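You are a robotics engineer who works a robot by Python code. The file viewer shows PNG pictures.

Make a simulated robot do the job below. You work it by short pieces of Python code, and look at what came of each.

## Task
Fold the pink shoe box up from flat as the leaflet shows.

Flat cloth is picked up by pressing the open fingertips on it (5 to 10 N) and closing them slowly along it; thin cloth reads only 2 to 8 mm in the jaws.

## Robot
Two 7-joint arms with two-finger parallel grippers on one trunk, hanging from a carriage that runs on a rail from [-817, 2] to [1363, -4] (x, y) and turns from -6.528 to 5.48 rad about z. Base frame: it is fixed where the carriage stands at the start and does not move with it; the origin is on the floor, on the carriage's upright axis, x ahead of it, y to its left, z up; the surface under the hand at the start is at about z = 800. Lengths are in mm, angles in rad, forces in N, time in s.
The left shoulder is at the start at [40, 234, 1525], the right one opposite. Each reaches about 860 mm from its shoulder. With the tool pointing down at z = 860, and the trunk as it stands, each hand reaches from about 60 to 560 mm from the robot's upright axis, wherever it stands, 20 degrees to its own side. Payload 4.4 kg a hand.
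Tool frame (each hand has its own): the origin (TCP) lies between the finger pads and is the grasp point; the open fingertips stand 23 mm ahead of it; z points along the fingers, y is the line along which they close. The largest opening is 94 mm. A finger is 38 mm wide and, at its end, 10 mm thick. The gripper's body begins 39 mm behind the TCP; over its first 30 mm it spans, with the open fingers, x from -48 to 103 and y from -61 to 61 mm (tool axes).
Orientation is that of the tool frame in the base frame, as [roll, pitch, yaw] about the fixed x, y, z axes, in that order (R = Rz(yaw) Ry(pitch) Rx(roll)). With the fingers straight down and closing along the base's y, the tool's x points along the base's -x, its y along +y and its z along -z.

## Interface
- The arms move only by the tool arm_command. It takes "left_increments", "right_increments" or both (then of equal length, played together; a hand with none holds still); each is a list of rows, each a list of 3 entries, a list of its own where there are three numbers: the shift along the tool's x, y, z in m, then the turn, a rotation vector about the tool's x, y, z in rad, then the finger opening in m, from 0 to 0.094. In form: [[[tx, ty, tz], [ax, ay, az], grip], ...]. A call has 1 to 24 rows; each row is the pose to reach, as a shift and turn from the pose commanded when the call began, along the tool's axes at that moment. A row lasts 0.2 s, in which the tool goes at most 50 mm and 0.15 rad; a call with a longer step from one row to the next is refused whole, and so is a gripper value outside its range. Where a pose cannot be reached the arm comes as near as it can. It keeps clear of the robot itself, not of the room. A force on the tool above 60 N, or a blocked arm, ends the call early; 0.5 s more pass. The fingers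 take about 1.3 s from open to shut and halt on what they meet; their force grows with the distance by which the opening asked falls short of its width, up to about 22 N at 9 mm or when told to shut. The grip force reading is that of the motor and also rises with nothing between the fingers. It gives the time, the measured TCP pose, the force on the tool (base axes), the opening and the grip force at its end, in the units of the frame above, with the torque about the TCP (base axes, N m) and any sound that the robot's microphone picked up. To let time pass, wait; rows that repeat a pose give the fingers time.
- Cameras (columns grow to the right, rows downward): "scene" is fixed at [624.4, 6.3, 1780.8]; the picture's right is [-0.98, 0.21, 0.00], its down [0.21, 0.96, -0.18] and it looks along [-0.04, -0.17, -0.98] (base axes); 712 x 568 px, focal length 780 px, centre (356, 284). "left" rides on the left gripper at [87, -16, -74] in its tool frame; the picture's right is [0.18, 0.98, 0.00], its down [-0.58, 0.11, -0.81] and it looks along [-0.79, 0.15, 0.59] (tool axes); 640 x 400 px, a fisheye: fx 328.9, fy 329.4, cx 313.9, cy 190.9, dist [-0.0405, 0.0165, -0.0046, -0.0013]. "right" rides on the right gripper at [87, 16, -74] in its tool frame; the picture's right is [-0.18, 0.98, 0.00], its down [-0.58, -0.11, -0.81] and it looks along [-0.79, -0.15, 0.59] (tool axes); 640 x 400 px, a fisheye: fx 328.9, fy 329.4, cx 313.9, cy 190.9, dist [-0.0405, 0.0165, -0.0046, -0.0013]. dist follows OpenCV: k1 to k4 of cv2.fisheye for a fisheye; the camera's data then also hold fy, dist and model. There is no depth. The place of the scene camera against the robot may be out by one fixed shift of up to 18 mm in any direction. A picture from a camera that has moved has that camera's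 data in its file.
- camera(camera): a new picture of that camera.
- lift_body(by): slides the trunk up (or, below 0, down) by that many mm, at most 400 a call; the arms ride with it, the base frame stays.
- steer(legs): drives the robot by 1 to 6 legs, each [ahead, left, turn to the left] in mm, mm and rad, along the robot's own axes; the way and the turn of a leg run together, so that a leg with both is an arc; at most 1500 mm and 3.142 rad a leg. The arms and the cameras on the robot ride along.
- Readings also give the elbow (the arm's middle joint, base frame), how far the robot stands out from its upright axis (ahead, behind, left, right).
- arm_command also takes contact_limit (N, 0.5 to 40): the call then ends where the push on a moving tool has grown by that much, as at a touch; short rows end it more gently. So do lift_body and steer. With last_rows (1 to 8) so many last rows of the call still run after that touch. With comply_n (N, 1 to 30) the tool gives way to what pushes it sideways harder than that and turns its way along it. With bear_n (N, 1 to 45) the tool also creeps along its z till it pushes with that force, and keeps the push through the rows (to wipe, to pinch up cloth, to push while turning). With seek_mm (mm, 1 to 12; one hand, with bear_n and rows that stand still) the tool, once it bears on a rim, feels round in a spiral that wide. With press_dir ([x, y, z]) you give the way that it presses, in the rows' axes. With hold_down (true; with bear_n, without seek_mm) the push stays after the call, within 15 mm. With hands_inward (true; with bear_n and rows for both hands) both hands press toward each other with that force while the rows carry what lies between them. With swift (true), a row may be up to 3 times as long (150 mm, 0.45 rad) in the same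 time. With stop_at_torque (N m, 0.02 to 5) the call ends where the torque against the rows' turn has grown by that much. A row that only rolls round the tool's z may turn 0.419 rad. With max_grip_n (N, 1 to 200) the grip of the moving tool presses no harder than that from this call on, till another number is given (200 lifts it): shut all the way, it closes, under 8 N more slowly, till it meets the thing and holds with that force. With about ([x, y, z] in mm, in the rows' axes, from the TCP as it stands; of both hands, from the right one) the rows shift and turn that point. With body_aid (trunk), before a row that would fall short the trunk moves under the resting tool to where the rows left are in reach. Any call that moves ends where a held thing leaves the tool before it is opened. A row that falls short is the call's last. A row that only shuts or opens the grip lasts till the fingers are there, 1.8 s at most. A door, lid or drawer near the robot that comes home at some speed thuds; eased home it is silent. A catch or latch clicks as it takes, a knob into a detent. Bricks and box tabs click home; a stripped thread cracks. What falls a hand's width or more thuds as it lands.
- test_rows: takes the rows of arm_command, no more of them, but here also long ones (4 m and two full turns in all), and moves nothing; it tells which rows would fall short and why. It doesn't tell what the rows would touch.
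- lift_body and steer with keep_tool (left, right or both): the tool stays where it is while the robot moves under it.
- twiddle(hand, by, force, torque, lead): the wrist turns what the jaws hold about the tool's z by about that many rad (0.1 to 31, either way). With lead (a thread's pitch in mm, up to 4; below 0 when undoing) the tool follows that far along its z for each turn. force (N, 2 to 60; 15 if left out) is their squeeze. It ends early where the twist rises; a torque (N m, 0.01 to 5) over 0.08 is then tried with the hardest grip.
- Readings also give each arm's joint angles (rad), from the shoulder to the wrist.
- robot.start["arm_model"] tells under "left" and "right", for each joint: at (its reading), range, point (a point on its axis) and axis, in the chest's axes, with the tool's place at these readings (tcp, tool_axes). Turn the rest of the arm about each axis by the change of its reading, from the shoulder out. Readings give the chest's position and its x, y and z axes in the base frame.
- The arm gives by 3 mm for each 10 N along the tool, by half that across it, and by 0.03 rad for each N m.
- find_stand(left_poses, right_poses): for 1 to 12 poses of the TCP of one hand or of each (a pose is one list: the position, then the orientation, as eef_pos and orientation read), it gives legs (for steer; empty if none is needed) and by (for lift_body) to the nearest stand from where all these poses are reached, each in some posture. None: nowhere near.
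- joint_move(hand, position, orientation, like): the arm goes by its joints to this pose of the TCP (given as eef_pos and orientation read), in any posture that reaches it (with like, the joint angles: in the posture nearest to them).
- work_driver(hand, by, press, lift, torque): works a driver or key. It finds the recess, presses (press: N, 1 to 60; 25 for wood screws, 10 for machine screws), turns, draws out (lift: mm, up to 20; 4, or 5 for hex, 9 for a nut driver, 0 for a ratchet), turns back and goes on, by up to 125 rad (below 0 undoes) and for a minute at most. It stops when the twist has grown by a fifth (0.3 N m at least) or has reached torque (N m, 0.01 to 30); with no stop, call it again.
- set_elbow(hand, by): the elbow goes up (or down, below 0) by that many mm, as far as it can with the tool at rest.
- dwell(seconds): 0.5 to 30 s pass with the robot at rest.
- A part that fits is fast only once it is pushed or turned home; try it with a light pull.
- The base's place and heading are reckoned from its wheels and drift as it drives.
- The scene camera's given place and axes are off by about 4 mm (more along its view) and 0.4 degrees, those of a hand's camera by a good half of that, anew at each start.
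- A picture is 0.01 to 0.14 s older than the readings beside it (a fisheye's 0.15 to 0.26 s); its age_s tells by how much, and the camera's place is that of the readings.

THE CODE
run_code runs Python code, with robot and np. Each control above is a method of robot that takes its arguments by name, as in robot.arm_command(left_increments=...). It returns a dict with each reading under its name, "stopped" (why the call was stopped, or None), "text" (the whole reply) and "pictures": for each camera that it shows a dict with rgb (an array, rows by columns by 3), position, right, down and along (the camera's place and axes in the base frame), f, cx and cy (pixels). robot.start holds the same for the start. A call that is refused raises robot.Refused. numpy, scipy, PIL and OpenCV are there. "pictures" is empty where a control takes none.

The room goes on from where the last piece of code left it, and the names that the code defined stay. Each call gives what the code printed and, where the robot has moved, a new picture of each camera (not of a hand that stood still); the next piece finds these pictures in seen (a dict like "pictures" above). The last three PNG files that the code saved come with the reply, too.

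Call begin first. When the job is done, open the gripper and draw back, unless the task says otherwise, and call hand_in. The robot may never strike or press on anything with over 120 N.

Request:
begin()

```text
The code runs in /workdir/runs/start0.
clock: 0.0
left_eef_pos: [508.8, 113.1, 1039.9]
left_orientation: [3.14, -0.001, -3.142]
left_ft_force: [0.2, 0.1, -0.3]
left_ft_torque: [-0.01, 0.0, 0.02]
left_gripper_width: 93.7
left_gripper_force: 0.0
left_joint angles: [0.342, -0.084, -0.243, 1.367, 0.003, -1.717, 0.257]
left_elbow: [190.1, 194.0, 1182.9]
right_eef_pos: [448.8, -349.0, 1139.8]
right_orientation: [-3.14, 0.0, -3.141]
right_ft_force: [0.2, 0.2, 0.6]
right_ft_torque: [0.01, 0.03, -0.01]
right_gripper_width: 94.2
right_gripper_force: 0.1
right_joint angles: [0.466, 0.916, -0.726, 1.82, 0.976, -1.574, 0.628]
right_elbow: [170.4, -520.7, 1317.1]
trunk travel left (down, up): [-662.0, 108.0]
robot x, y, heading: [1.3, -5.1, 0.0]
stands out: [557.0, 94.0, 296.0, 603.0]
chest position: [0.1, -0.9, 1525.2]
chest axes: [[1.0, 0.0, 0.0], [0.0, 1.0, 0.0], [0.0, 0.0, 1.0]]
at 0 s; pictures: scene, right, left
```

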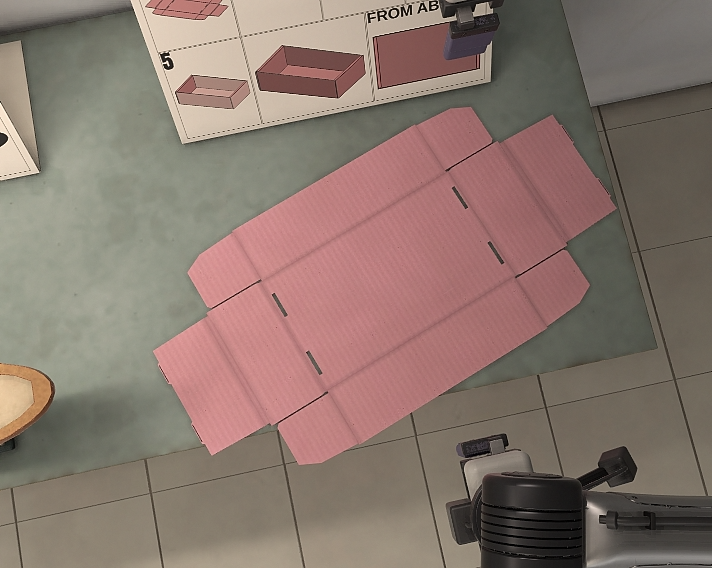

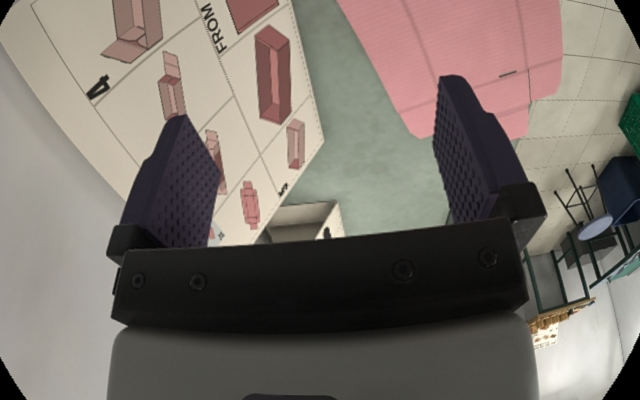

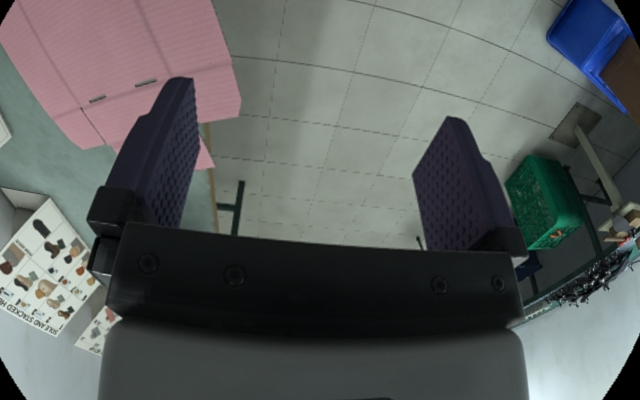

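```python
import time
from PIL import Image
import cv2
s=robot.start
print(s.keys())
for k,v in s['pictures'].items():
    print(k,{a:(b if a!='rgb' else b.shape) for a,b in v.items()})
print(s['arm_model'])
im=Image.fromarray(s['pictures']['scene']['rgb']); im.resize((im.width*2,im.height*2),Image.LANCZOS).save('scene0.png')
im=Image.fromarray(s['pictures']['right']['rgb']); im.resize((im.width*2,im.height*2),Image.LANCZOS).save('right0.png')
print([m for m in dir(robot) if not m.startswith('_')])
```

```text
dict_keys(['stopped', 'text', 'clock', 'left_eef_pos', 'left_orientation', 'left_ft_force', 'left_ft_torque', 'left_gripper_width', 'left_gripper_force', 'left_joint angles', 'left_elbow', 'right_eef_pos', 'right_orientation', 'right_ft_force', 'right_ft_torque', 'right_gripper_width', 'right_gripper_force', 'right_joint angles', 'right_elbow', 'trunk travel left (down, up)', 'robot x, y, heading', 'stands out', 'chest position', 'chest axes', 'pictures', 'arm_model'])
scene {'position': array([ 624.4,    6.3, 1780.8]), 'right': array([-0.978 ,  0.2088,  0.    ]), 'down': array([ 0.2056,  0.9629, -0.1751]), 'along': array([-0.0366, -0.1712, -0.9846]), 'f': 780.3, 'cx': 356.0, 'cy': 284.0, 'age_s': 0.032, 'rgb': (568, 712, 3)}
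right {'position': array([ 363.3, -331.4, 1213.3]), 'right': array([ 0.1836,  0.9829, -0.0021]), 'down': array([ 0.5803, -0.1067,  0.8074]), 'along': array([ 0.7935, -0.1495, -0.59  ]), 'f': 328.9, 'cx': 313.9, 'cy': 190.9, 'fy': 329.4, 'dist': array([-0.0405,  0.0165, -0.0046, -0.0013]), 'model': 'fisheye', 'age_s': 0.195, 'rgb': (400, 640, 3)}
left {'position': array([ 422.7,   96.5, 1113.1]), 'right': array([-1.842e-01,  9.829e-01,  6.000e-04]), 'down': array([0.5814, 0.1085, 0.8063]), 'along': array([ 0.7925,  0.1489, -0.5914]), 'f': 328.9, 'cx': 313.9, 'cy': 190.9, 'fy': 329.4, 'dist': array([-0.0405,  0.0165, -0.0046, -0.0013]), 'model': 'fisheye', 'age_s': 0.23, 'rgb': (400, 640, 3)}
{'left': {'at': [0.34156, -0.0843, -0.2426, 1.36694, 0.00349, -1.71828, 0.25709], 'range': [[-1.15192, 2.96706], [-0.40143, 2.56563], [-2.56563, 2.56563], [0.03491, 2.51327], [-2.86234, 2.86234], [-2.00713, 2.00713], [-3.00197, 3.00197]], 'point': [[40.0, 161.4, 0.0], [40.0, 234.3, 0.0], [77.5, 224.9, -105.5], [193.4, 195.4, -340.8], [297.5, 168.1, -356.5], [509.2, 112.4, -323.9], [509.2, 112.4, -378.9]], 'axis': [[0.0, -1.0, 0.0], [0.9423, 0.0, 0.3349], [-0.3337, 0.0841, 0.9389], [-0.2537, -0.9673, -0.0035], [-0.9566, 0.2515, -0.147], [-0.2542, -0.9671, -0.0001], [-0.0001, -0.0001, 1.0]], 'slides': [False, False, False, False, False, False, False], 'tcp': [509.2, 112.5, -485.9], 'tool_axes': [[-1.0, 0.0, -0.0001], [0.0, 1.0, 0.0001], [0.0001, 0.0001, -1.0]]}, 'right': {'at': [0.46635, 0.91682, -0.72676, 1.82038, 0.97546, -1.57446, 0.62745], 'range': [[-1.15192, 2.96706], [-0.40143, 2.56563], [-2.56563, 2.56563], [0.03491, 2.51327], [-2.86234, 2.86234], [-2.00713, 2.00713], [-3.00197, 3.00197]], 'point': [[40.0, -161.4, 0.0], [40.0, -234.4, 0.0], [70.7, -323.5, -61.0], [170.7, -518.9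, -207.7], [270.3, -478.6, -224.9], [449.3, -348.6, -224.1], [449.4, -348.6, -279.1]], 'axis': [[0.0, -1.0, 0.0], [-0.8932, 0.0, -0.4496], [0.2735, -0.7937, -0.5434], [0.3268, -0.4547, 0.8285], [0.809, 0.5877, 0.0034], [0.5877, -0.8091, 0.001], [0.0004, -0.0009, -1.0]], 'slides': [False, False, False, False, False, False, False], 'tcp': [449.4, -348.7, -386.1], 'tool_axes': [[-1.0, -0.0008, -0.0004], [-0.0008, 1.0, -0.0009], [0.0004, -0.0009, -1.0]]}}
['Refused', 'start']
at 0 s; pictures: scene0.png, right0.png
```

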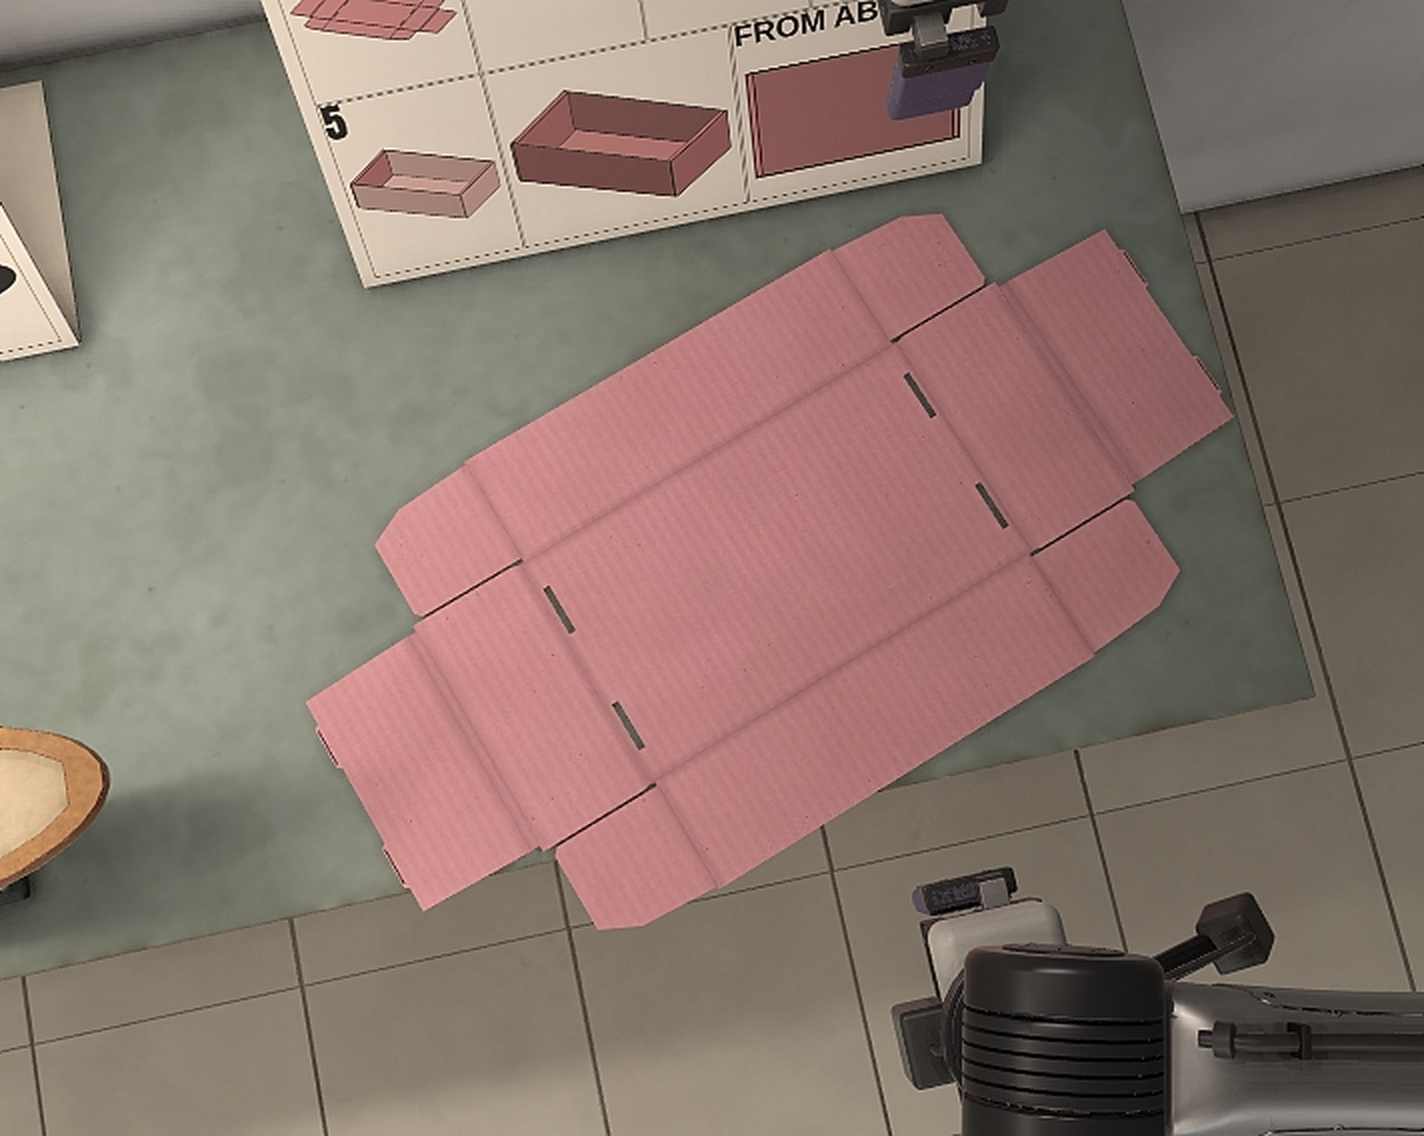

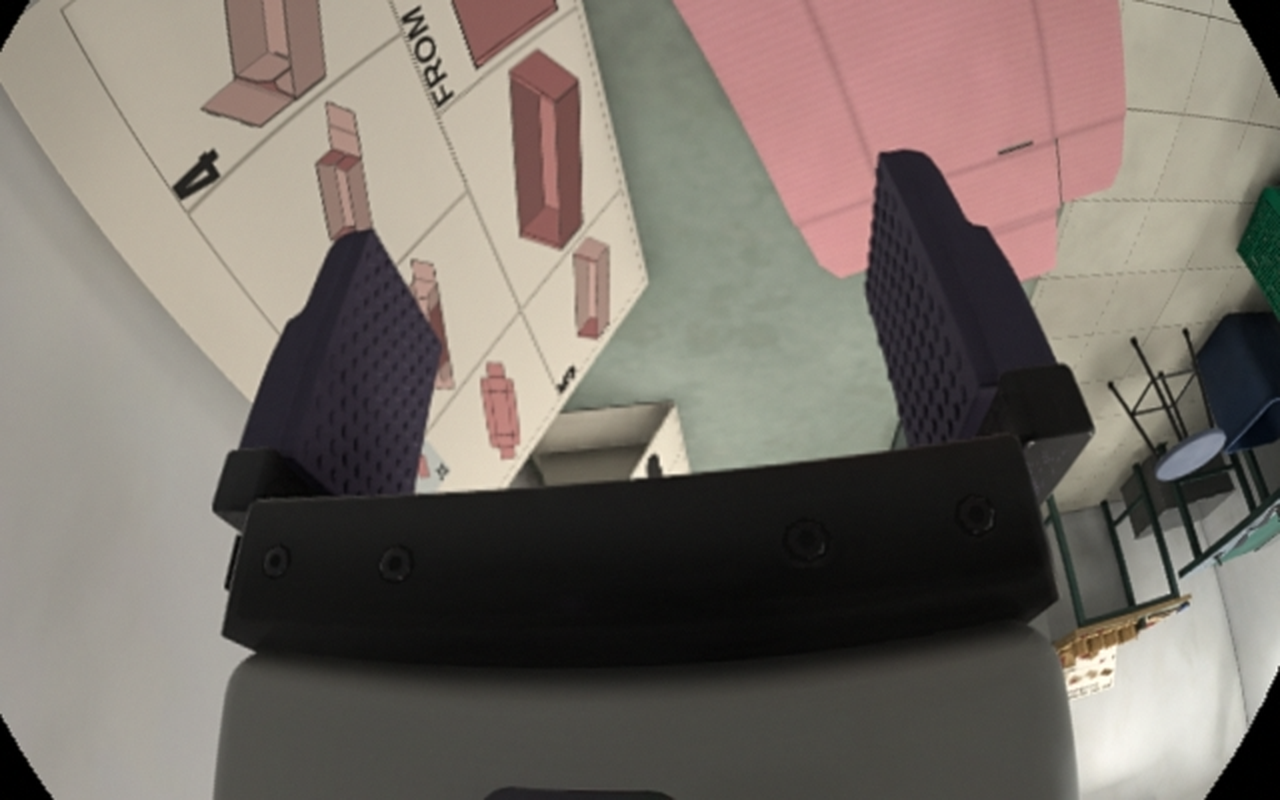

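```python
from scipy.spatial.transform import Rotation as Rot
np.set_printoptions(precision=1, suppress=True, linewidth=160)
def ray(p,u,v):
    if p.get('model')=='fisheye':
        K=np.array([[p['f'],0,p['cx']],[0,p['fy'],p['cy']],[0,0,1.]])
        xd=(u-p['cx'])/p['f']; yd=(v-p['cy'])/p['fy']
        rd=np.hypot(xd,yd); k=p['dist']; th=rd
        for _ in range(20):
            f=th*(1+k[0]*th**2+k[1]*th**4+k[2]*th**6+k[3]*th**8)-rd
            df=1+3*k[0]*th**2+5*k[1]*th**4+7*k[2]*th**6+9*k[3]*th**8
            th-=f/df
        s=np.sin(th)/max(rd,1e-9)
        d=xd*s*p['right']+yd*s*p['down']+np.cos(th)*p['along']
    else:
        d=(u-p['cx'])/p['f']*p['right']+(v-p['cy'])/p['f']*p['down']+p['along']
    return d/np.linalg.norm(d)
def unproj(p,u,v,z):
    d=ray(p,u,v); o=np.array(p['position'],float)
    return o+d*(z-o[2])/d[2]
def proj(p,P):
    P=np.atleast_2d(np.array(P,float))-p['position']
    x=P@p['right']; y=P@p['down']; z=P@p['along']
    if p.get('model')=='fisheye':
        r=np.hypot(x,y); th=np.arctan2(r,z); k=p['dist']
        rd=th*(1+k[0]*th**2+k[1]*th**4+k[2]*th**6+k[3]*th**8)
        return np.stack([p['cx']+p['f']*rd*x/np.maximum(r,1e-9),p['cy']+p['fy']*rd*y/np.maximum(r,1e-9)],-1)
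    return np.stack([p['cx']+p['f']*x/z,p['cy']+p['f']*y/z],-1)
def tri(obs):
    A=np.zeros((3,3));b=np.zeros(3)
    for p,u,v in obs:
        d=ray(p,u,v);M=np.eye(3)-np.outer(d,d);A+=M;b+=M@p['position']
    X=np.linalg.solve(A,b)
    return X,[np.linalg.norm(proj(p,X)[0]-[u,v]) for p,u,v in obs]
sc0=robot.start['pictures']['scene']
pts={'base_far_R':(895,341),'base_far_L':(522,561),'base_near_L':(655,785),'base_near_R':(1031,553),
'farwall_R':(833,250),'farwall_L':(467,462),'nearwall_L':(718,888),'nearwall_R':(1093,657),
'endR_far':(1105,230),'endR_near':(1232,416),'endL_far':(306,704),'endL_near':(424,910),
'midR_far':(997,283),'midR_near':(1133,491),'midL_far':(414,627),'midL_near':(541,851),
'earFR1':(942,214),'earFR2':(985,281),'earFR3':(902,216),'earFL1':(375,545),'earFL2':(420,615),'earNL1':(556,848),'earNL2':(600,928),'earNL3':(642,926),'earNR1':(1180,570),'earNR2':(1132,500),
'table_corner':(1313,696),'table_edge':(0,978),'table_edge2':(1125,0),'leaf_L':(366,288),'leaf_R':(982,163),
'slot1a':(907,375),'slot1b':(933,416),'slot2a':(979,485),'slot2b':(1005,526),'slot3a':(547,588),'slot3b':(572,632),'slot4a':(616,704),'slot4b':(641,748),'shoe':(108,780),'card2':(78,345)}
W={k:unproj(sc0,(u-0.5)/2,(v-0.5)/2,802) for k,(u,v) in pts.items()}
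for k,v in W.items(): print(k,v)
c=np.mean([W[k] for k in ['base_far_R','base_far_L','base_near_L','base_near_R']],0)
ex=(W['base_far_L']-W['base_far_R']+W['base_near_L']-W['base_near_R']);ex/=np.linalg.norm(ex)
ey=np.array([-ex[1],ex[0],0])
print(c,ex,np.degrees(np.arctan2(ex[1],ex[0])))
for k,v in W.items(): print(k,np.array([(v-c)@ex,(v-c)@ey]))
```

```text
base_far_R [ 439.7 -286.8  802. ]
base_far_L [ 705.8 -194.   802. ]
base_near_L [651.5 -37.7 802. ]
base_near_R [ 387.1 -131.3  802. ]
farwall_R [ 465.5 -356.4  802. ]
farwall_L [ 728.3 -265.2  802. ]
nearwall_L [626.4  31.9 802. ]
nearwall_R [365.2 -58.3 802. ]
endR_far [ 286.1 -332.4  802. ]
endR_near [ 237.7 -191.8  802. ]
endL_far [ 855.4 -132.7  802. ]
endL_near [805.4   7.2 802. ]
midR_far [ 364.9 -311.5  802. ]
midR_near [ 313.1 -156.9  802. ]
midL_far [ 780.6 -166.6  802. ]
midL_near [728.5 -12.8 802. ]
earFR1 [ 389.1 -365.8  802. ]
earFR2 [ 372.3 -314.5  802. ]
earFR3 [ 415.4 -370.   802. ]
earFL1 [ 795.7 -223.8  802. ]
earFL2 [ 775.5 -173.3  802. ]
earNL1 [719.1 -12.7 802. ]
earNL2 [702.   40.3 802. ]
earNL3 [676.6  44.5 802. ]
earNR1 [ 297.  -100.8  802. ]
earNR2 [ 315.3 -151.3  802. ]
table_corner [236.2  -5.6 802. ]
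table_edge [1065.    -6.9  802. ]
table_edge2 [ 231.1 -489.9  802. ]
leaf_L [ 771.9 -394.9  802. ]
leaf_R [ 354.5 -395.3  802. ]
slot1a [ 437.4 -262.6  802. ]
slot1b [ 427.2 -232.2  802. ]
slot2a [ 409.  -181.4  802. ]
slot2b [ 399.1 -151.8  802. ]
slot3a [ 693.5 -173.5  802. ]
slot3b [ 683.4 -142.6  802. ]
slot4a [665.2 -92.1 802. ]
slot4b [655.4 -61.9 802. ]
shoe [ 983.7 -111.7  802. ]
card2 [ 962.6 -395.6  802. ]
[ 546.  -162.4  802. ] [ 0.9  0.3 -0. ] 19.36001765922906
base_far_R [-141.5  -82.1]
base_far_L [140.2 -82.7]
base_near_L [140.9  82.7]
base_near_R [-139.6   82.1]
farwall_R [-140.3 -156.3]
farwall_L [ 137.9 -157.3]
nearwall_L [140.2 156.7]
nearwall_R [-136.1  158.2]
endR_far [-301.6  -74.2]
endR_near [-300.7   74.5]
endL_far [301.8 -74.5]
endL_near [300.9  74. ]
midR_far [-220.3  -80.6]
midR_near [-217.9   82.4]
midL_far [219.9 -81.7]
midL_near [221.7  80.7]
earFR1 [-215.5 -139.9]
earFR2 [-214.3  -85.9]
earFR3 [-192.1 -152.5]
earFL1 [ 215.1 -140.7]
earFL2 [212.9 -86.4]
earNL1 [212.9  83.9]
earNL2 [214.3 139.5]
earNL3 [191.8 151.9]
earNR1 [-214.5  140.7]
earNR2 [-214.   87.]
table_corner [-240.3  250.6]
table_edge [541.1 -25.3]
table_edge2 [-405.7 -204.5]
leaf_L [ 136.  -294.1]
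leaf_R [-257.9 -156.2]
slot1a [-135.7  -58.5]
slot1b [-135.2  -26.5]
slot2a [-135.6   27.5]
slot2b [-135.1   58.7]
slot3a [135.4 -59.4]
slot3b [136.2 -26.8]
slot4a [135.8  26.8]
slot4b [136.5  58.6]
shoe [429.7 -97.2]
card2 [ 315.7 -358.1]
at 0 s; pictures: none, as the robot has not moved
```

```python
ST={k:v for k,v in robot.start.items()}
def upd(r):
    for k,v in r.items():
        if k not in('pictures',): ST[k]=v
    return r
def pose(h):
    return np.array(ST[h+'_eef_pos'],float),Rot.from_euler('xyz',ST[h+'_orientation']).as_matrix()
def Rdown(phi):
    p=np.radians(phi);x=np.array([np.cos(p),np.sin(p),0]);z=np.array([0,0,-1.])
    return np.stack([x,np.cross(z,x),z],1)
def Rzx(z,x):
    z=np.array(z,float);z/=np.linalg.norm(z);x=np.array(x,float);x=x-z*(x@z);x/=np.linalg.norm(x)
    return np.stack([x,np.cross(z,x),z],1)
def RV(axis,deg):
    a=np.array(axis,float);return Rot.from_rotvec(a/np.linalg.norm(a)*np.radians(deg)).as_matrix()
def eul(R): return list(Rot.from_matrix(R).as_euler('xyz'))
GR={'left':94.,'right':94.}
CMD={h:pose(h) for h in('left','right')}
def interp(p0,R0,wps,step=40,astep=0.13):
    out=[]
    for p1,R1 in wps:
        p1=np.array(p1,float)
        rv=Rot.from_matrix(R0.T@R1).as_rotvec()
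        n=int(max(1,np.ceil(np.linalg.norm(p1-p0)/step-1e-6),np.ceil(np.linalg.norm(rv)/astep-1e-6)))
        for i in range(1,n+1):
            out.append((p0+(p1-p0)*i/n,R0@Rot.from_rotvec(rv*i/n).as_matrix()))
        p0,R0=p1,R1
    return out
def torows(p0,R0,ps,g):
    return [[list(map(float,R0.T@(p-p0)/1000)),list(map(float,Rot.from_matrix(R0.T@R).as_rotvec())),float(g)/1000] for p,R in ps]
def show(h=None):
    for k in ([h] if h else ['left','right']):
        p,R=pose(k)
        print(k,'p',p,'z',np.round(R[:,2],2).tolist(),'x',np.round(R[:,0],2).tolist(),'F',ST[k+'_ft_force'],'T',ST[k+'_ft_torque'],'w',ST[k+'_gripper_width'],'gf',ST[k+'_gripper_force'],'q',ST[k+'_joint angles'],'elb',ST[k+'_elbow'])
def sync(h):
    p,R=pose(h);F=R.T@np.array(ST[h+'_ft_force']);T=np.array(ST[h+'_ft_torque'])
    if np.linalg.norm(F)<1.5: F=F*0;T=T*0
    CMD[h]=(p-R@(F*np.array([.15,.15,.3])),R)
def extra(r):
    ls=[l for l in r['text'].split('\n') if not any(l.startswith(s) for s in('clock','left_','right_','trunk travel','robot x','stands out','chest'))]
    return ' | '.join(l for l in ls if l.strip())
def go(h,wps,g=None,step=40,astep=0.13,hold=0,quiet=False,resync=True,**kw):
    if isinstance(wps,tuple): wps=[wps]
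    if g is not None: GR[h]=g
    if resync: sync(h)
    p0,R0=CMD[h]
    ps=interp(p0,R0,[(p,R0 if R is None else R) for p,R in wps],step,astep)
    ps+= [ps[-1]]*hold
    r=None
    while ps:
        ch,ps=ps[:24],ps[24:]
        p0,R0=CMD[h]
        r=upd(robot.arm_command(**{h+'_increments':torows(p0,R0,ch,GR[h])},**kw))
        CMD[h]=ch[-1]
        e=extra(r)
        if r['stopped']:
            print('STOP',r['stopped'],'|',e);sync(h);break
        if e and not quiet: print('note:',e)
    if not quiet: show(h)
    return r
def test(h,wps):
    if isinstance(wps,tuple): wps=[wps]
    p0,R0=pose(h)
    r=robot.test_rows(**{h+'_increments':torows(p0,R0,[(np.array(p,float),R) for p,R in wps],GR[h])})
    print(r['text']);return r
def cam(c,name=None,scale=2,crop=None,rot=0):
    r=robot.camera(camera=c);p=r['pictures'][c]
    if name: save(p,name,scale,crop,rot)
    return p
def save(p,name,scale=2,crop=None,rot=0):
    im=Image.fromarray(p['rgb'])
    if crop: im=im.crop(crop)
    im=im.resize((int(im.width*scale),int(im.height*scale)),Image.LANCZOS)
    if rot: im=im.rotate(rot,expand=True)
    im.save(name)
test('right',(np.array([480,-190,1200.]),Rdown(100)))
r=go('right',(np.array([480,-190,1200.]),Rdown(100)))
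print(r['text'])
p=cam('right','leaf.png',2,rot=180)
```

```text
every row is in reach
note: right joints allow a turn about the tool's z of: [0.873, -5.585]
right p [ 479.2 -189.4 1198.8] z [0.0, -0.0, -1.0] x [-0.17, 0.98, -0.0] F [-0.2, 0.6, -0.7] T [0.03, 0.0, -0.03] w 94.2 gf 0.2 q [0.737, 0.62, -0.911, 1.859, 0.956, -1.813, 2.33] elb [269.3, -434.6, 1300.6]
clock: 2.7
left_eef_pos: [508.7, 113.2, 1039.8]
left_orientation: [3.14, -0.001, -3.142]
left_ft_force: [-0.3, 0.4, -0.8]
left_ft_torque: [0.02, 0.01, 0.01]
left_gripper_width: 93.7
left_gripper_force: 0.0
left_joint angles: [0.342, -0.084, -0.243, 1.368, 0.003, -1.719, 0.257]
left_elbow: [193.5, 197.1, 1181.1]
right_eef_pos: [479.2, -189.4, 1198.8]
right_orientation: [3.14, 0.002, 1.746]
right_ft_force: [-0.2, 0.6, -0.7]
right_ft_torque: [0.03, 0.0, -0.03]
right_gripper_width: 94.2
right_gripper_force: 0.2
right_joint angles: [0.737, 0.62, -0.911, 1.859, 0.956, -1.813, 2.33]
right_elbow: [269.3, -434.6, 1300.6]
right joints allow a turn about the tool's z of: [0.873, -5.585]
trunk travel left (down, up): [-662.0, 108.0]
robot x, y, heading: [1.3, -5.1, 0.0]
stands out: [557.0, 94.0, 296.0, 513.0]
chest position: [-0.0, -0.8, 1524.8]
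chest axes: [[1.0, 0.0, -0.0001], [0.0, 1.0, 0.0001], [0.0001, -0.0001, 1.0]]
at 3 s; pictures: scene, right, leaf.png
```

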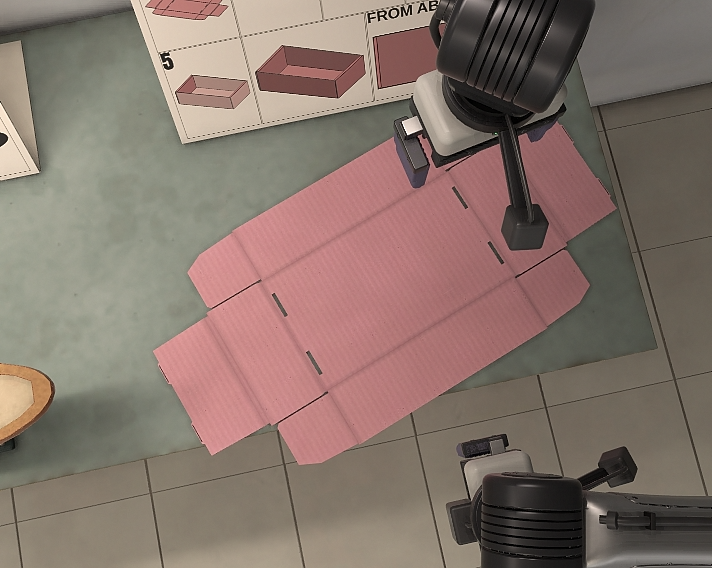

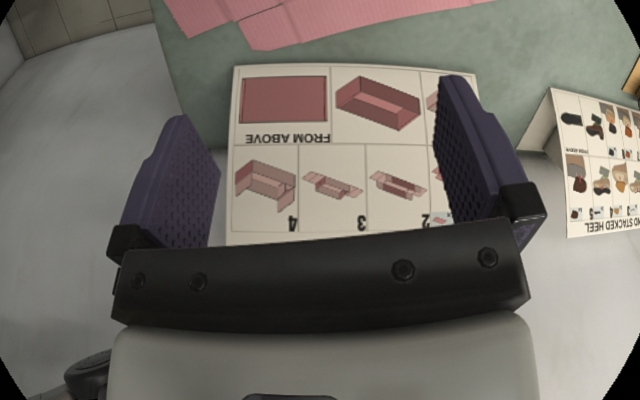

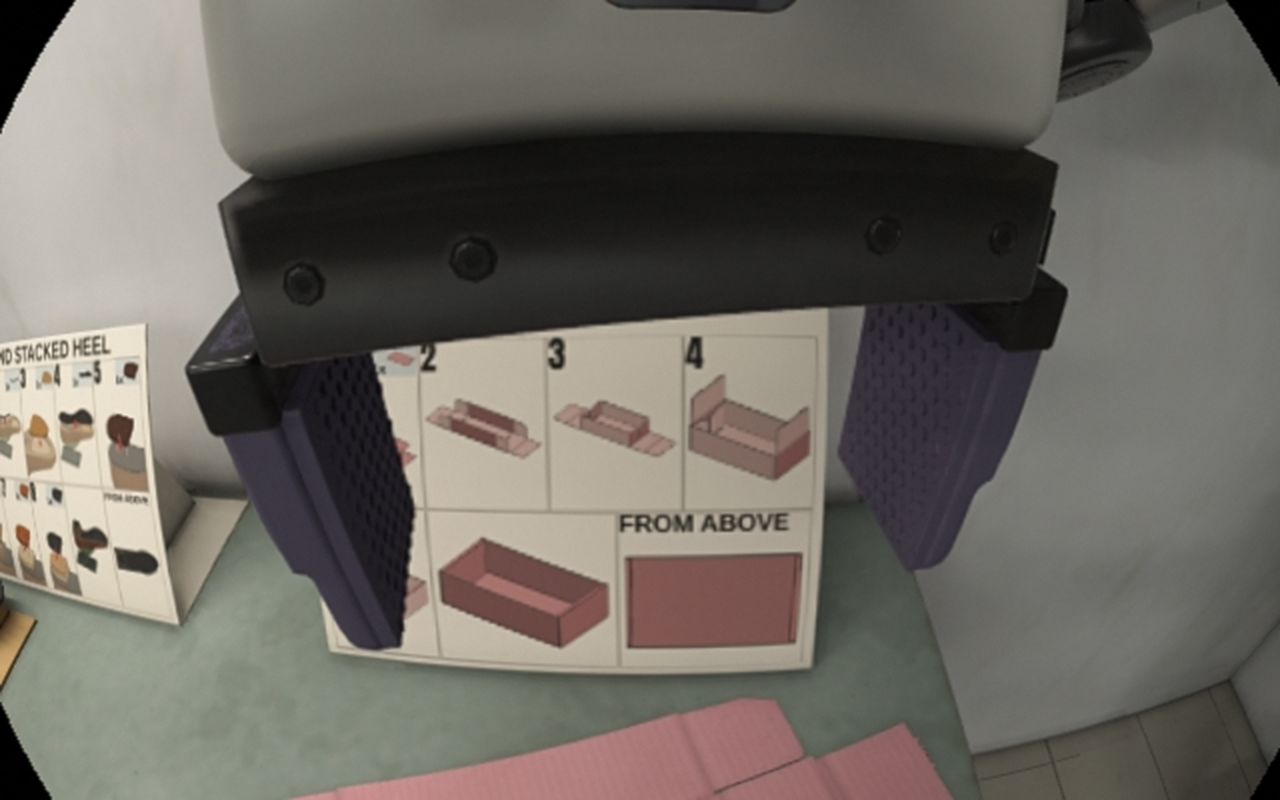

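```python
R=RV([1,0,0],-18)@Rdown(98)
print(R[:,2])
test('right',(np.array([570,-300,1100.]),R))
r=go('right',(np.array([570,-300,1100.]),R))
p=cam('right','leaf.png',3,crop=(100,0,540,260),rot=180); pl1=p
```

```text
[ 0.  -0.3 -1. ]
every row is in reach
note: right joints allow a turn about the tool's z of: [1.92, -5.236]
right p [ 568.6 -300.6 1099.2] z [-0.0, -0.31, -0.95] x [-0.14, 0.94, -0.31] F [-0.2, -0.2, -0.5] T [0.02, -0.05, -0.01] w 94.2 gf 0.1 q [0.819, 0.567, -1.061, 1.3, 0.71, -1.635, 2.04] elb [291.6, -413.1, 1309.4]
at 4 s; pictures: scene, right, leaf.png
```

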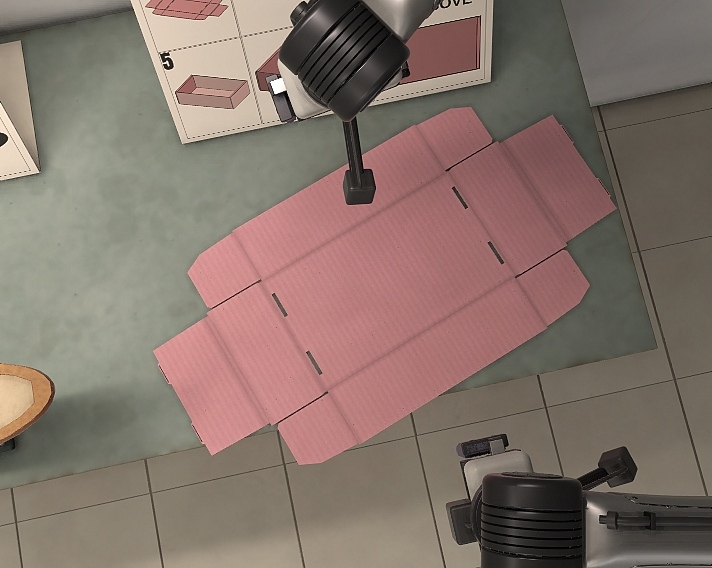

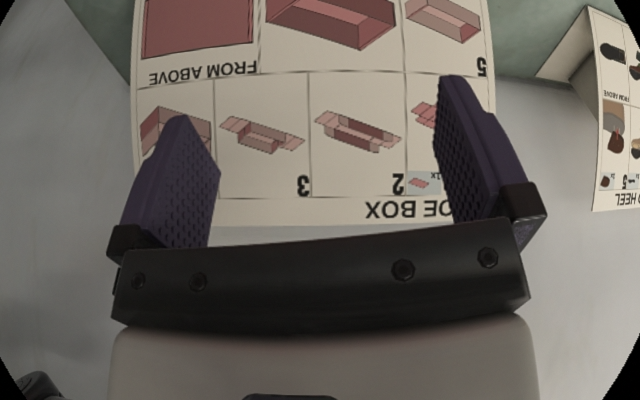

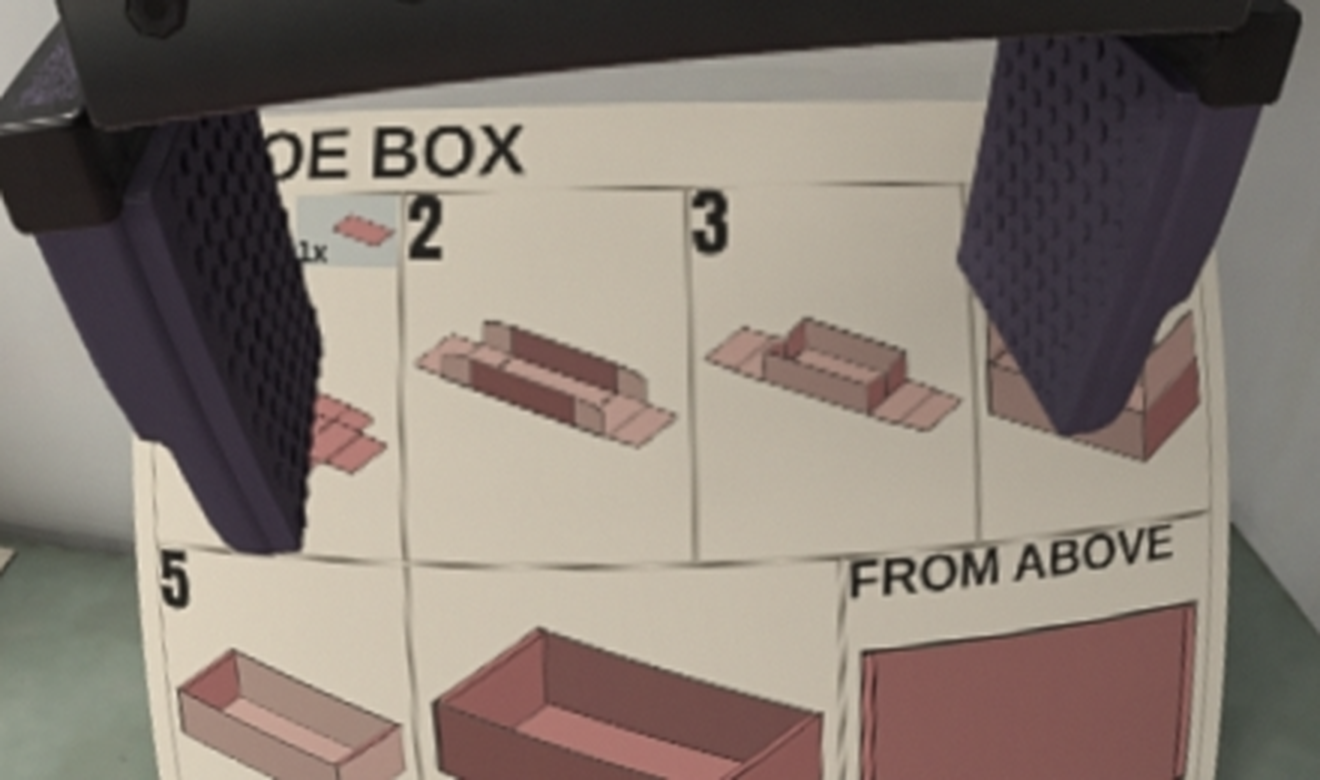

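```python
print(unproj(sc0,0,36,800),unproj(sc0,130,12,800))
r=go('right',(np.array([470,-170,1060.]),Rdown(100)))
pl2=cam('right','a.png',2)
save(pl1,'b.png',2)
```

```text
[ 987.9 -598.2  800. ] [ 810.2 -596.2  800. ]
note: right joints allow a turn about the tool's z of: [1.571, -5.585]
right p [ 469.6 -169.1 1057.8] z [0.01, 0.0, -1.0] x [-0.17, 0.99, 0.0] F [-0.8, 0.4, -0.1] T [0.02, 0.01, 0.01] w 94.2 gf 0.0 q [0.599, 0.534, -1.037, 1.613, 0.771, -1.518, 2.269] elb [243.3, -400.1, 1257.9]
at 6 s; pictures: scene, right, a.png, b.png
```

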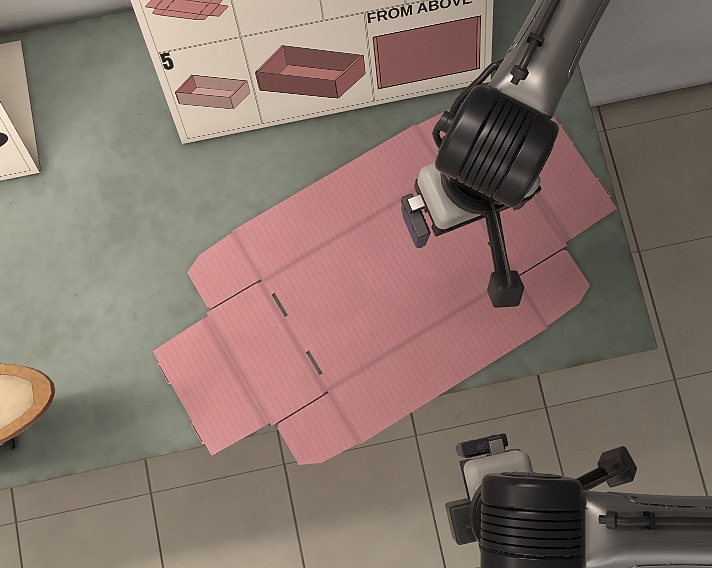

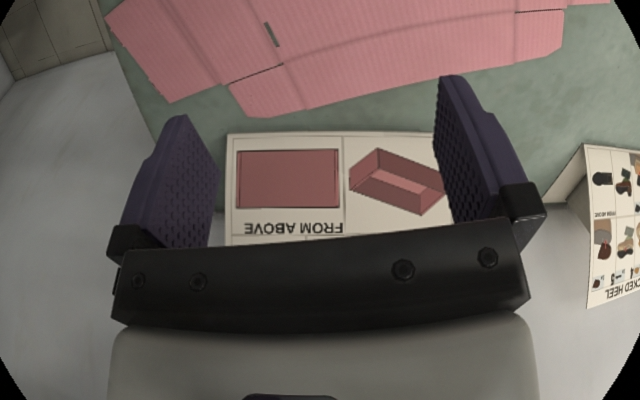

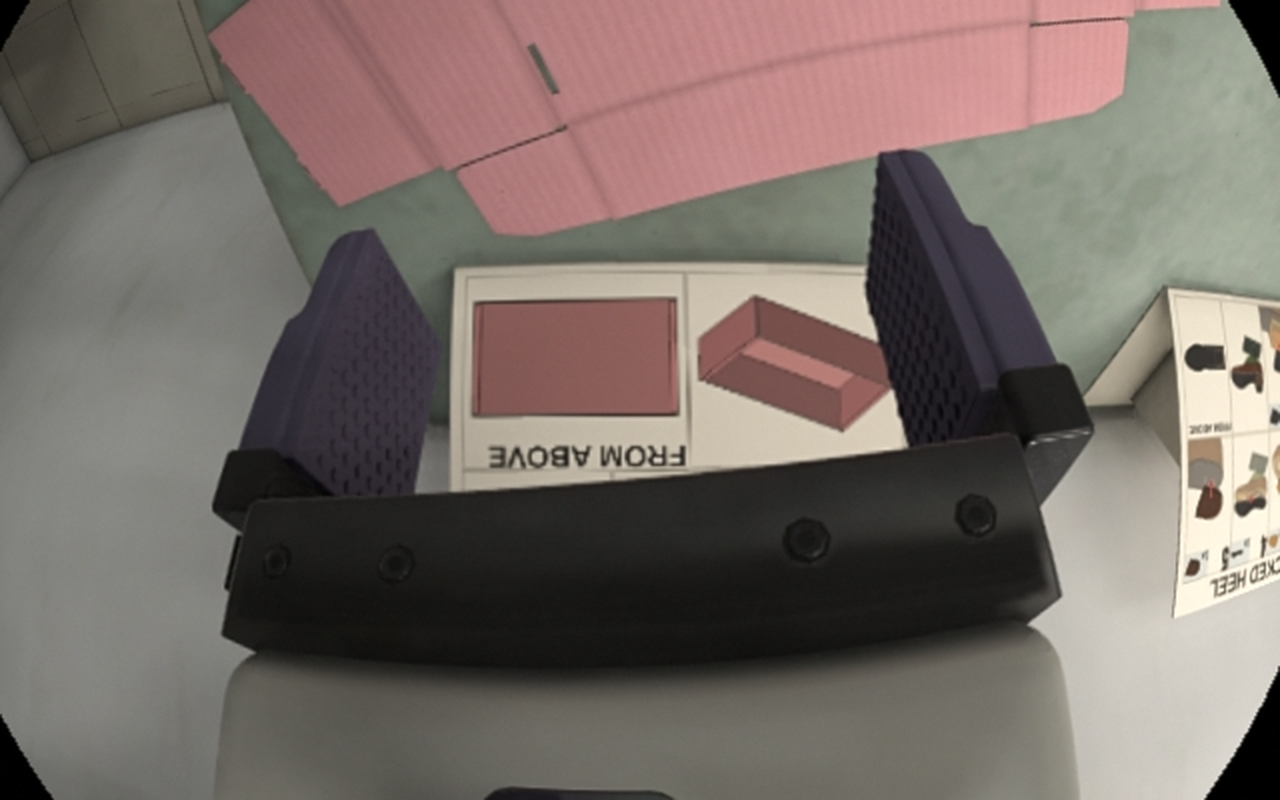

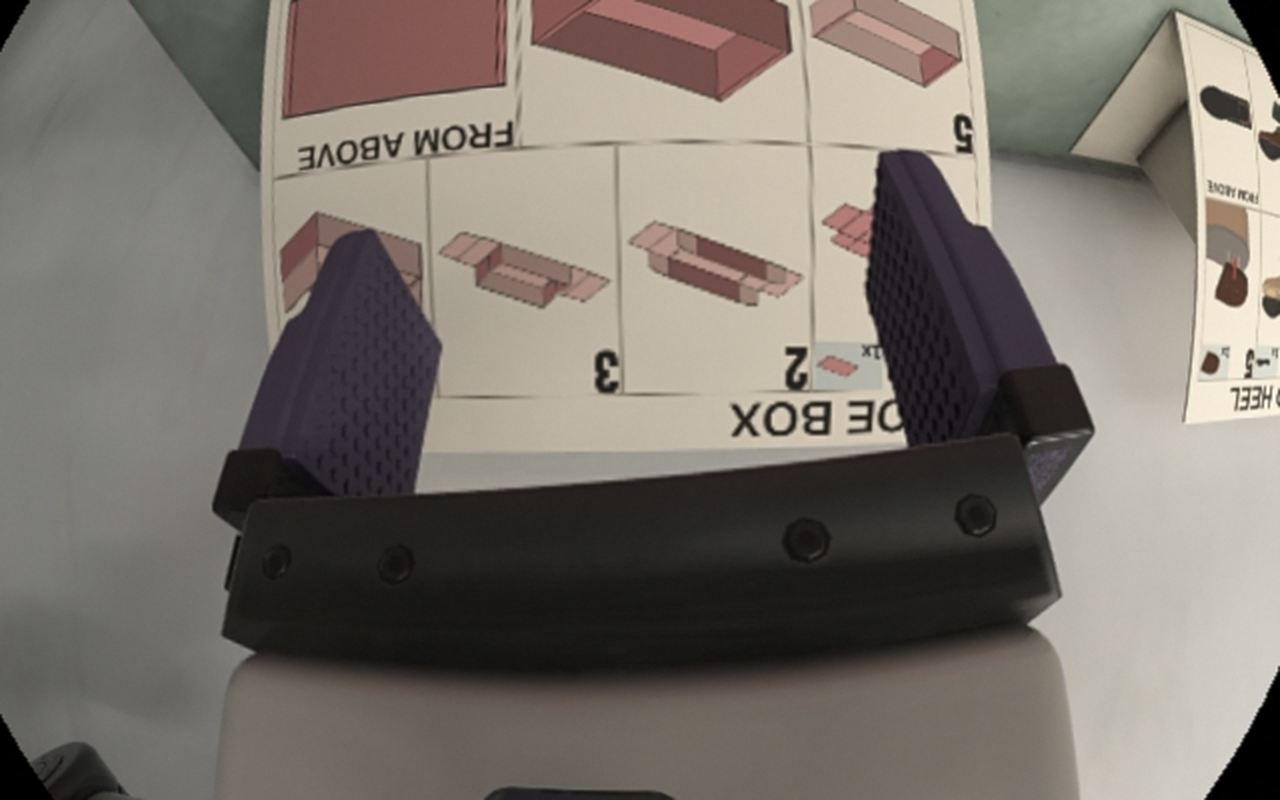

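```python
h2=lambda u,v:((u-.5)/2,(v-.5)/2)
A,e=tri([(pl2,*h2(688,470)),(pl1,*h2(519,147))]);print('mid line',A,e)
B,e=tri([(pl2,*h2(678,415)),(pl1,*h2(504,86))]);print('rect corner',B,e)
C,e=tri([(pl2,*h2(473,415)),(pl1,*h2(283,118))]);print('rect corner2',C,e)
for k,uv in {'base_far_R':(566,127),'base_far_L':(1031,24),'endR_far':(341,207),'endR_near':(210,37),'earFR1':(494,233),'earFR2':(458,169),'farwall_R':(614,218),'farwall_L':(1029,127),'slot1a':(556,93),'slot1b':(532,45),'leaf_R':(454,268)}.items():
    X=unproj(pl2,*h2(*uv),802);print(k,X,X-W[k],tri([(pl2,*h2(*uv)),(sc0,*h2(*pts[k]))]))
# leaflet plane
b0=np.array([560,-395,800.]);up=A-b0;up[0]=0;up/=np.linalg.norm(up);n=np.cross([1,0,0],up)
d=ray(pl1,*h2(600,452));t=((b0-pl1['position'])@n)/(d@n);print('top',pl1['position']+t*d,np.round(up,2).tolist())
```

```text
mid line [ 507.7 -462.2  921.4] [np.float64(0.3335353932247136), np.float64(0.40003669069379183)]
rect corner [ 500.9 -442.9  891.4] [np.float64(0.5494810637093591), np.float64(0.679359047554432)]
rect corner2 [ 362.3 -443.3  889.4] [np.float64(0.6228635348766677), np.float64(0.7228980465192714)]
base_far_R [ 435.7 -278.   802. ] [-4.   8.7  0. ] (array([ 433.1, -296.2,  771.3]), [np.float64(0.6731801226020848), np.float64(0.6664801220392651)])
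base_far_L [ 704.4 -185.4  802. ] [-1.4  8.6  0. ] (array([ 706.8, -190.7,  798.3]), [np.float64(3.0584866507462576), np.float64(3.161490114356205)])
endR_far [ 279.5 -324.7  802. ] [-6.6  7.6  0. ] (array([ 279. , -333. ,  793.6]), [np.float64(3.29041998134755), np.float64(3.6737987022767333)])
endR_near [ 230.1 -182.6  802. ] [-7.6  9.2  0. ] (array([ 241.5, -183.7,  815.6]), [np.float64(4.295002226377083), np.float64(4.385786733972886)])
earFR1 [ 381.4 -357.5  802. ] [-7.7  8.4  0. ] (array([ 380.4, -373. ,  783.1]), [np.float64(2.877628322721464), np.float64(3.0840663117506946)])
earFR2 [ 366.8 -303.5  802. ] [-5.5 11.   0. ] (array([ 361.1, -323.8,  772.5]), [np.float64(2.65747372974374), np.float64(2.742228626396702)])
farwall_R [ 461.3 -348.4  802. ] [-4.2  8.   0. ] (array([ 461.4, -364. ,  782.4]), [np.float64(0.646271316214712), np.float64(0.6846500982531407)])
farwall_L [ 728.5 -257.3  802. ] [0.3 7.9 0. ] (array([ 729.7, -262.3,  799.6]), [np.float64(2.5622783294218956), np.float64(2.8449747649851407)])
slot1a [ 431.7 -254.7  802. ] [-5.6  7.9  0. ] (array([ 429. , -272.8,  766.8]), [np.float64(1.3479302880072923), np.float64(1.2744205384045997)])
slot1b [ 421.2 -223.3  802. ] [-6.   8.9  0. ] (array([ 414.9, -245.5,  749.8]), [np.float64(1.4791169957438346), np.float64(1.3839087028132246)])
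leaf_R [ 347.4 -387.7  802. ] [-7.2  7.6  0. ] (array([ 346.6, -400.4,  788.6]), [np.float64(2.8030251495221257), np.float64(3.1735783271709117)])
top [ 546.  -542.3 1066. ] [0.0, -0.48, 0.87]
at 6 s; pictures: none, as the robot has not moved
```

```python
from scipy.optimize import least_squares
AM=robot.start['arm_model']
def chest():
    return np.array(ST['chest position'],float),np.array(ST['chest axes'],float).T
def fk(h,q,ch=None):
    m=AM[h];R=np.eye(3);t=np.zeros(3);P=[]
    for i in range(7):
        a=np.array(m['axis'][i]);a=a/np.linalg.norm(a);p=np.array(m['point'][i])
        P.append(R@p+t)
        Ri=Rot.from_rotvec(a*(q[i]-m['at'][i])).as_matrix()
        t=R@(p-Ri@p)+t;R=R@Ri
    cp,cR=ch or chest()
    tcp=R@np.array(m['tcp'])+t;Rt=R@np.array(m['tool_axes']).T
    return cp+cR@tcp,cR@Rt,[cp+cR@x for x in P]
def ik(h,p,R,q0=None,ch=None,w=0.5):
    m=AM[h];rg=np.array(m['range']);q0=np.array(ST[h+'_joint angles'] if q0 is None else q0,float)
    q0=np.clip(q0,rg[:,0]+.06,rg[:,1]-.06)
    def f(q):
        a,b,_=fk(h,q,ch)
        return np.r_[a-p,300*Rot.from_matrix(R.T@b).as_rotvec(),w*(q-q0)]
    s=least_squares(f,q0,bounds=(rg[:,0]+.05,rg[:,1]-.05))
    return s.x,np.linalg.norm(s.fun[:6])
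def pathchk(h,ps,q0=None,ch=None,verbose=True):
    q=q0;out=[]
    for p,R in ps:
        q,e=ik(h,np.array(p,float),R,q,ch);P=fk(h,q,ch)[2]
        if verbose: print(np.round(p),np.round(q,2).tolist(),'err %.1f'%e,'elb',np.round(P[3]))
        out.append((q,e))
    return out
print(fk('right',ST['right_joint angles'])[0],ST['right_eef_pos'])
def wallpose(xc,yc,zc,th,r=53):
    Rr=RV([1,0,0],th)
    return np.array([xc,yc,zc])+Rr@np.array([0,r,0]),Rr@Rzx([0,-1,0],[-1,0,0])
for X,Z,hd in[(100,1330,0),(130,1350,0),(100,1350,-15)]:
    ch=(np.array([X,0,Z],float),RV([0,0,1],hd));print(X,Z,hd)
    pathchk('left',[wallpose(480,-20,803,t) for t in(90,60,30,0,30,60,90,115,140)],ch=ch)
```

```text
[ 470.6 -169.  1058. ] [469.6, -169.1, 1057.8]
100 1330 0
[480. -20. 856.] [0.07, -0.24, -0.48, 1.63, -0.18, -1.8, 0.47] err 0.0 elb [193. 131. 973.]
[480.   7. 849.] [-0.03, -0.21, -0.21, 1.73, 0.3, -1.63, 0.24] err 0.0 elb [160. 151. 964.]
[480.  26. 830.] [-0.04, -0.22, 0.06, 1.55, 0.83, -1.58, -0.09] err 0.0 elb [158. 155. 963.]
[480.  33. 803.] [0.08, -0.23, 0.28, 1.11, 1.24, -1.71, -0.44] err 0.0 elb [199. 159. 967.]
[480.  26. 830.] [-0.03, -0.27, 0.12, 1.55, 0.78, -1.62, -0.12] err 0.0 elb [159. 139. 967.]
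[480.   7. 849.] [-0.04, -0.29, -0.13, 1.73, 0.23, -1.66, 0.15] err 0.0 elb [156. 124. 971.]
[480. -20. 856.] [0.04, -0.31, -0.41, 1.63, -0.27, -1.78, 0.38] err 0.0 elb [182. 109. 978.]
[480. -42. 851.] [0.16, -0.35, -0.6, 1.34, -0.56, -1.93, 0.55] err 0.0 elb [221.  89. 993.]
[480. -61. 837.] [0.88, -0.32, -1.91, 0.84, 0.95, -1.96, 1.39] err 0.0 elb [ 401.   89. 1102.]
130 1350 0
[480. -20. 856.] [-0.01, -0.22, -0.51, 1.66, -0.2, -1.76, 0.48] err 0.0 elb [195. 137. 988.]
[480.   7. 849.] [-0.1, -0.17, -0.25, 1.75, 0.32, -1.57, 0.24] err 0.0 elb [162. 162. 981.]
[480.  26. 830.] [-0.11, -0.18, 0.02, 1.56, 0.87, -1.52, -0.11] err 0.0 elb [161. 167. 980.]
[480.  33. 803.] [0.02, -0.2, 0.23, 1.1, 1.29, -1.68, -0.49] err 0.0 elb [208. 168. 982.]
[480.  26. 830.] [-0.11, -0.24, 0.09, 1.56, 0.81, -1.57, -0.16] err 0.0 elb [162. 147. 985.]
[480.   7. 849.] [-0.13, -0.28, -0.15, 1.75, 0.23, -1.6, 0.13] err 0.0 elb [155. 127. 990.]
[480. -20. 856.] [-0.05, -0.31, -0.42, 1.66, -0.3, -1.73, 0.38] err 0.0 elb [180. 109. 996.]
[480. -42. 851.] [0.07, -0.35, -0.6, 1.37, -0.61, -1.88, 0.56] err 0.0 elb [ 221.   89. 1007.]
[480. -61. 837.] [0.82, -0.31, -1.92, 0.86, 0.92, -1.96, 1.45] err 0.0 elb [ 417.   91. 1106.]
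100 1350 -15
[480. -20. 856.] [-0.03, -0.16, -0.29, 1.76, -0.16, -1.78, 0.52] err 0.0 elb [200. 145. 981.]
[480.   7. 849.] [-0.14, -0.13, -0.03, 1.84, 0.37, -1.56, 0.28] err 0.0 elb [164. 172. 978.]
[480.  26. 830.] [-0.15, -0.15, 0.24, 1.64, 0.94, -1.5, -0.09] err 0.0 elb [160. 175. 979.]
[480.  33. 803.] [-0.03, -0.16, 0.44, 1.19, 1.37, -1.67, -0.47] err 0.0 elb [205. 168. 977.]
[480.  26. 830.] [-0.14, -0.22, 0.31, 1.64, 0.88, -1.56, -0.14] err 0.0 elb [161. 152. 982.]
[480.   7. 849.] [-0.14, -0.26, 0.09, 1.84, 0.27, -1.6, 0.14] err 0.0 elb [156. 130. 987.]
[480. -20. 856.] [-0.06, -0.28, -0.18, 1.76, -0.29, -1.75, 0.38] err 0.0 elb [181. 109. 990.]
[480. -42. 851.] [0.07, -0.3, -0.35, 1.5, -0.63, -1.91, 0.54] err 0.0 elb [219.  86. 998.]
[480. -61. 837.] [0.21, -0.35, -0.4, 1.05, -0.88, -1.96, 0.69] err 22.7 elb [ 261.   54. 1016.]
at 6 s; pictures: none, as the robot has not moved
```

```python
def margin(h,q):
    rg=np.array(AM[h]['range']);return np.min(np.minimum(q-rg[:,0],rg[:,1]-q))
def ik2(h,p,R,q0,ch):
    m=AM[h];rg=np.array(m['range']);mid=rg.mean(1);hw=(rg[:,1]-rg[:,0])/2
    q0=np.clip(np.array(q0,float),rg[:,0]+.06,rg[:,1]-.06)
    def f(q):
        a,b,_=fk(h,q,ch)
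        return np.r_[a-p,300*Rot.from_matrix(R.T@b).as_rotvec(),1.0*(q-q0),3*((q-mid)/hw)**5]
    s=least_squares(f,q0,bounds=(rg[:,0]+.02,rg[:,1]-.02),max_nfev=25)
    return s.x,np.linalg.norm(s.fun[:6])
t0=time.time()
for X in(180,260):
  for Z in(1380,1450):
    for hd in(0,-25):
        ch=(np.array([X,0,Z],float),RV([0,0,1],hd));q=ST['left_joint angles'];o=[]
        for t in(60,0,45,90,120,140):
            q,e=ik2('left',*wallpose(480,-20,803,t),q,ch);o.append('%.2f/%.0f'%(margin('left',q),e))
        print(X,Z,hd,o,np.round(q,2).tolist())
print(time.time()-t0)
```

```text
180 1380 0 ['0.51/0', '0.45/0', '0.57/0', '0.39/0', '0.27/0', '0.07/0'] [0.77, -0.33, -2.04, 0.88, 0.99, -1.91, 1.56]
180 1380 -25 ['0.53/0', '0.55/0', '0.53/0', '0.31/0', '0.07/0', '0.02/4'] [-0.02, -0.38, -0.28, 1.26, -1.0, -1.99, 0.74]
180 1450 0 ['0.47/0', '0.36/0', '0.47/0', '0.57/0', '0.27/0', '0.02/15'] [0.47, -0.38, -1.57, 0.53, 0.31, -1.81, 1.28]
180 1450 -25 ['0.51/0', '0.53/0', '0.51/0', '0.52/0', '0.18/0', '0.07/0'] [0.14, -0.24, -0.52, 0.91, -0.57, -1.94, 1.06]
260 1380 0 ['0.54/0', '0.48/0', '0.54/0', '0.30/0', '0.09/0', '0.02/14'] [-0.1, -0.38, -0.79, 1.12, -0.91, -1.99, 0.82]
260 1380 -25 ['0.45/0', '0.60/0', '0.51/0', '0.37/0', '0.08/0', '0.02/15'] [-0.2, -0.38, -0.4, 1.36, -1.0, -1.99, 0.83]
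260 1450 0 ['0.50/0', '0.45/0', '0.52/0', '0.52/0', '0.22/0', '0.04/0'] [0.41, -0.36, -1.76, 0.65, 0.47, -1.88, 1.46]
260 1450 -25 ['0.54/0', '0.48/0', '0.46/0', '0.42/0', '0.19/0', '0.04/0'] [-0.03, -0.29, -0.55, 1.03, -0.66, -1.96, 1.11]
4.496177434921265
at 6 s; pictures: none, as the robot has not moved
```

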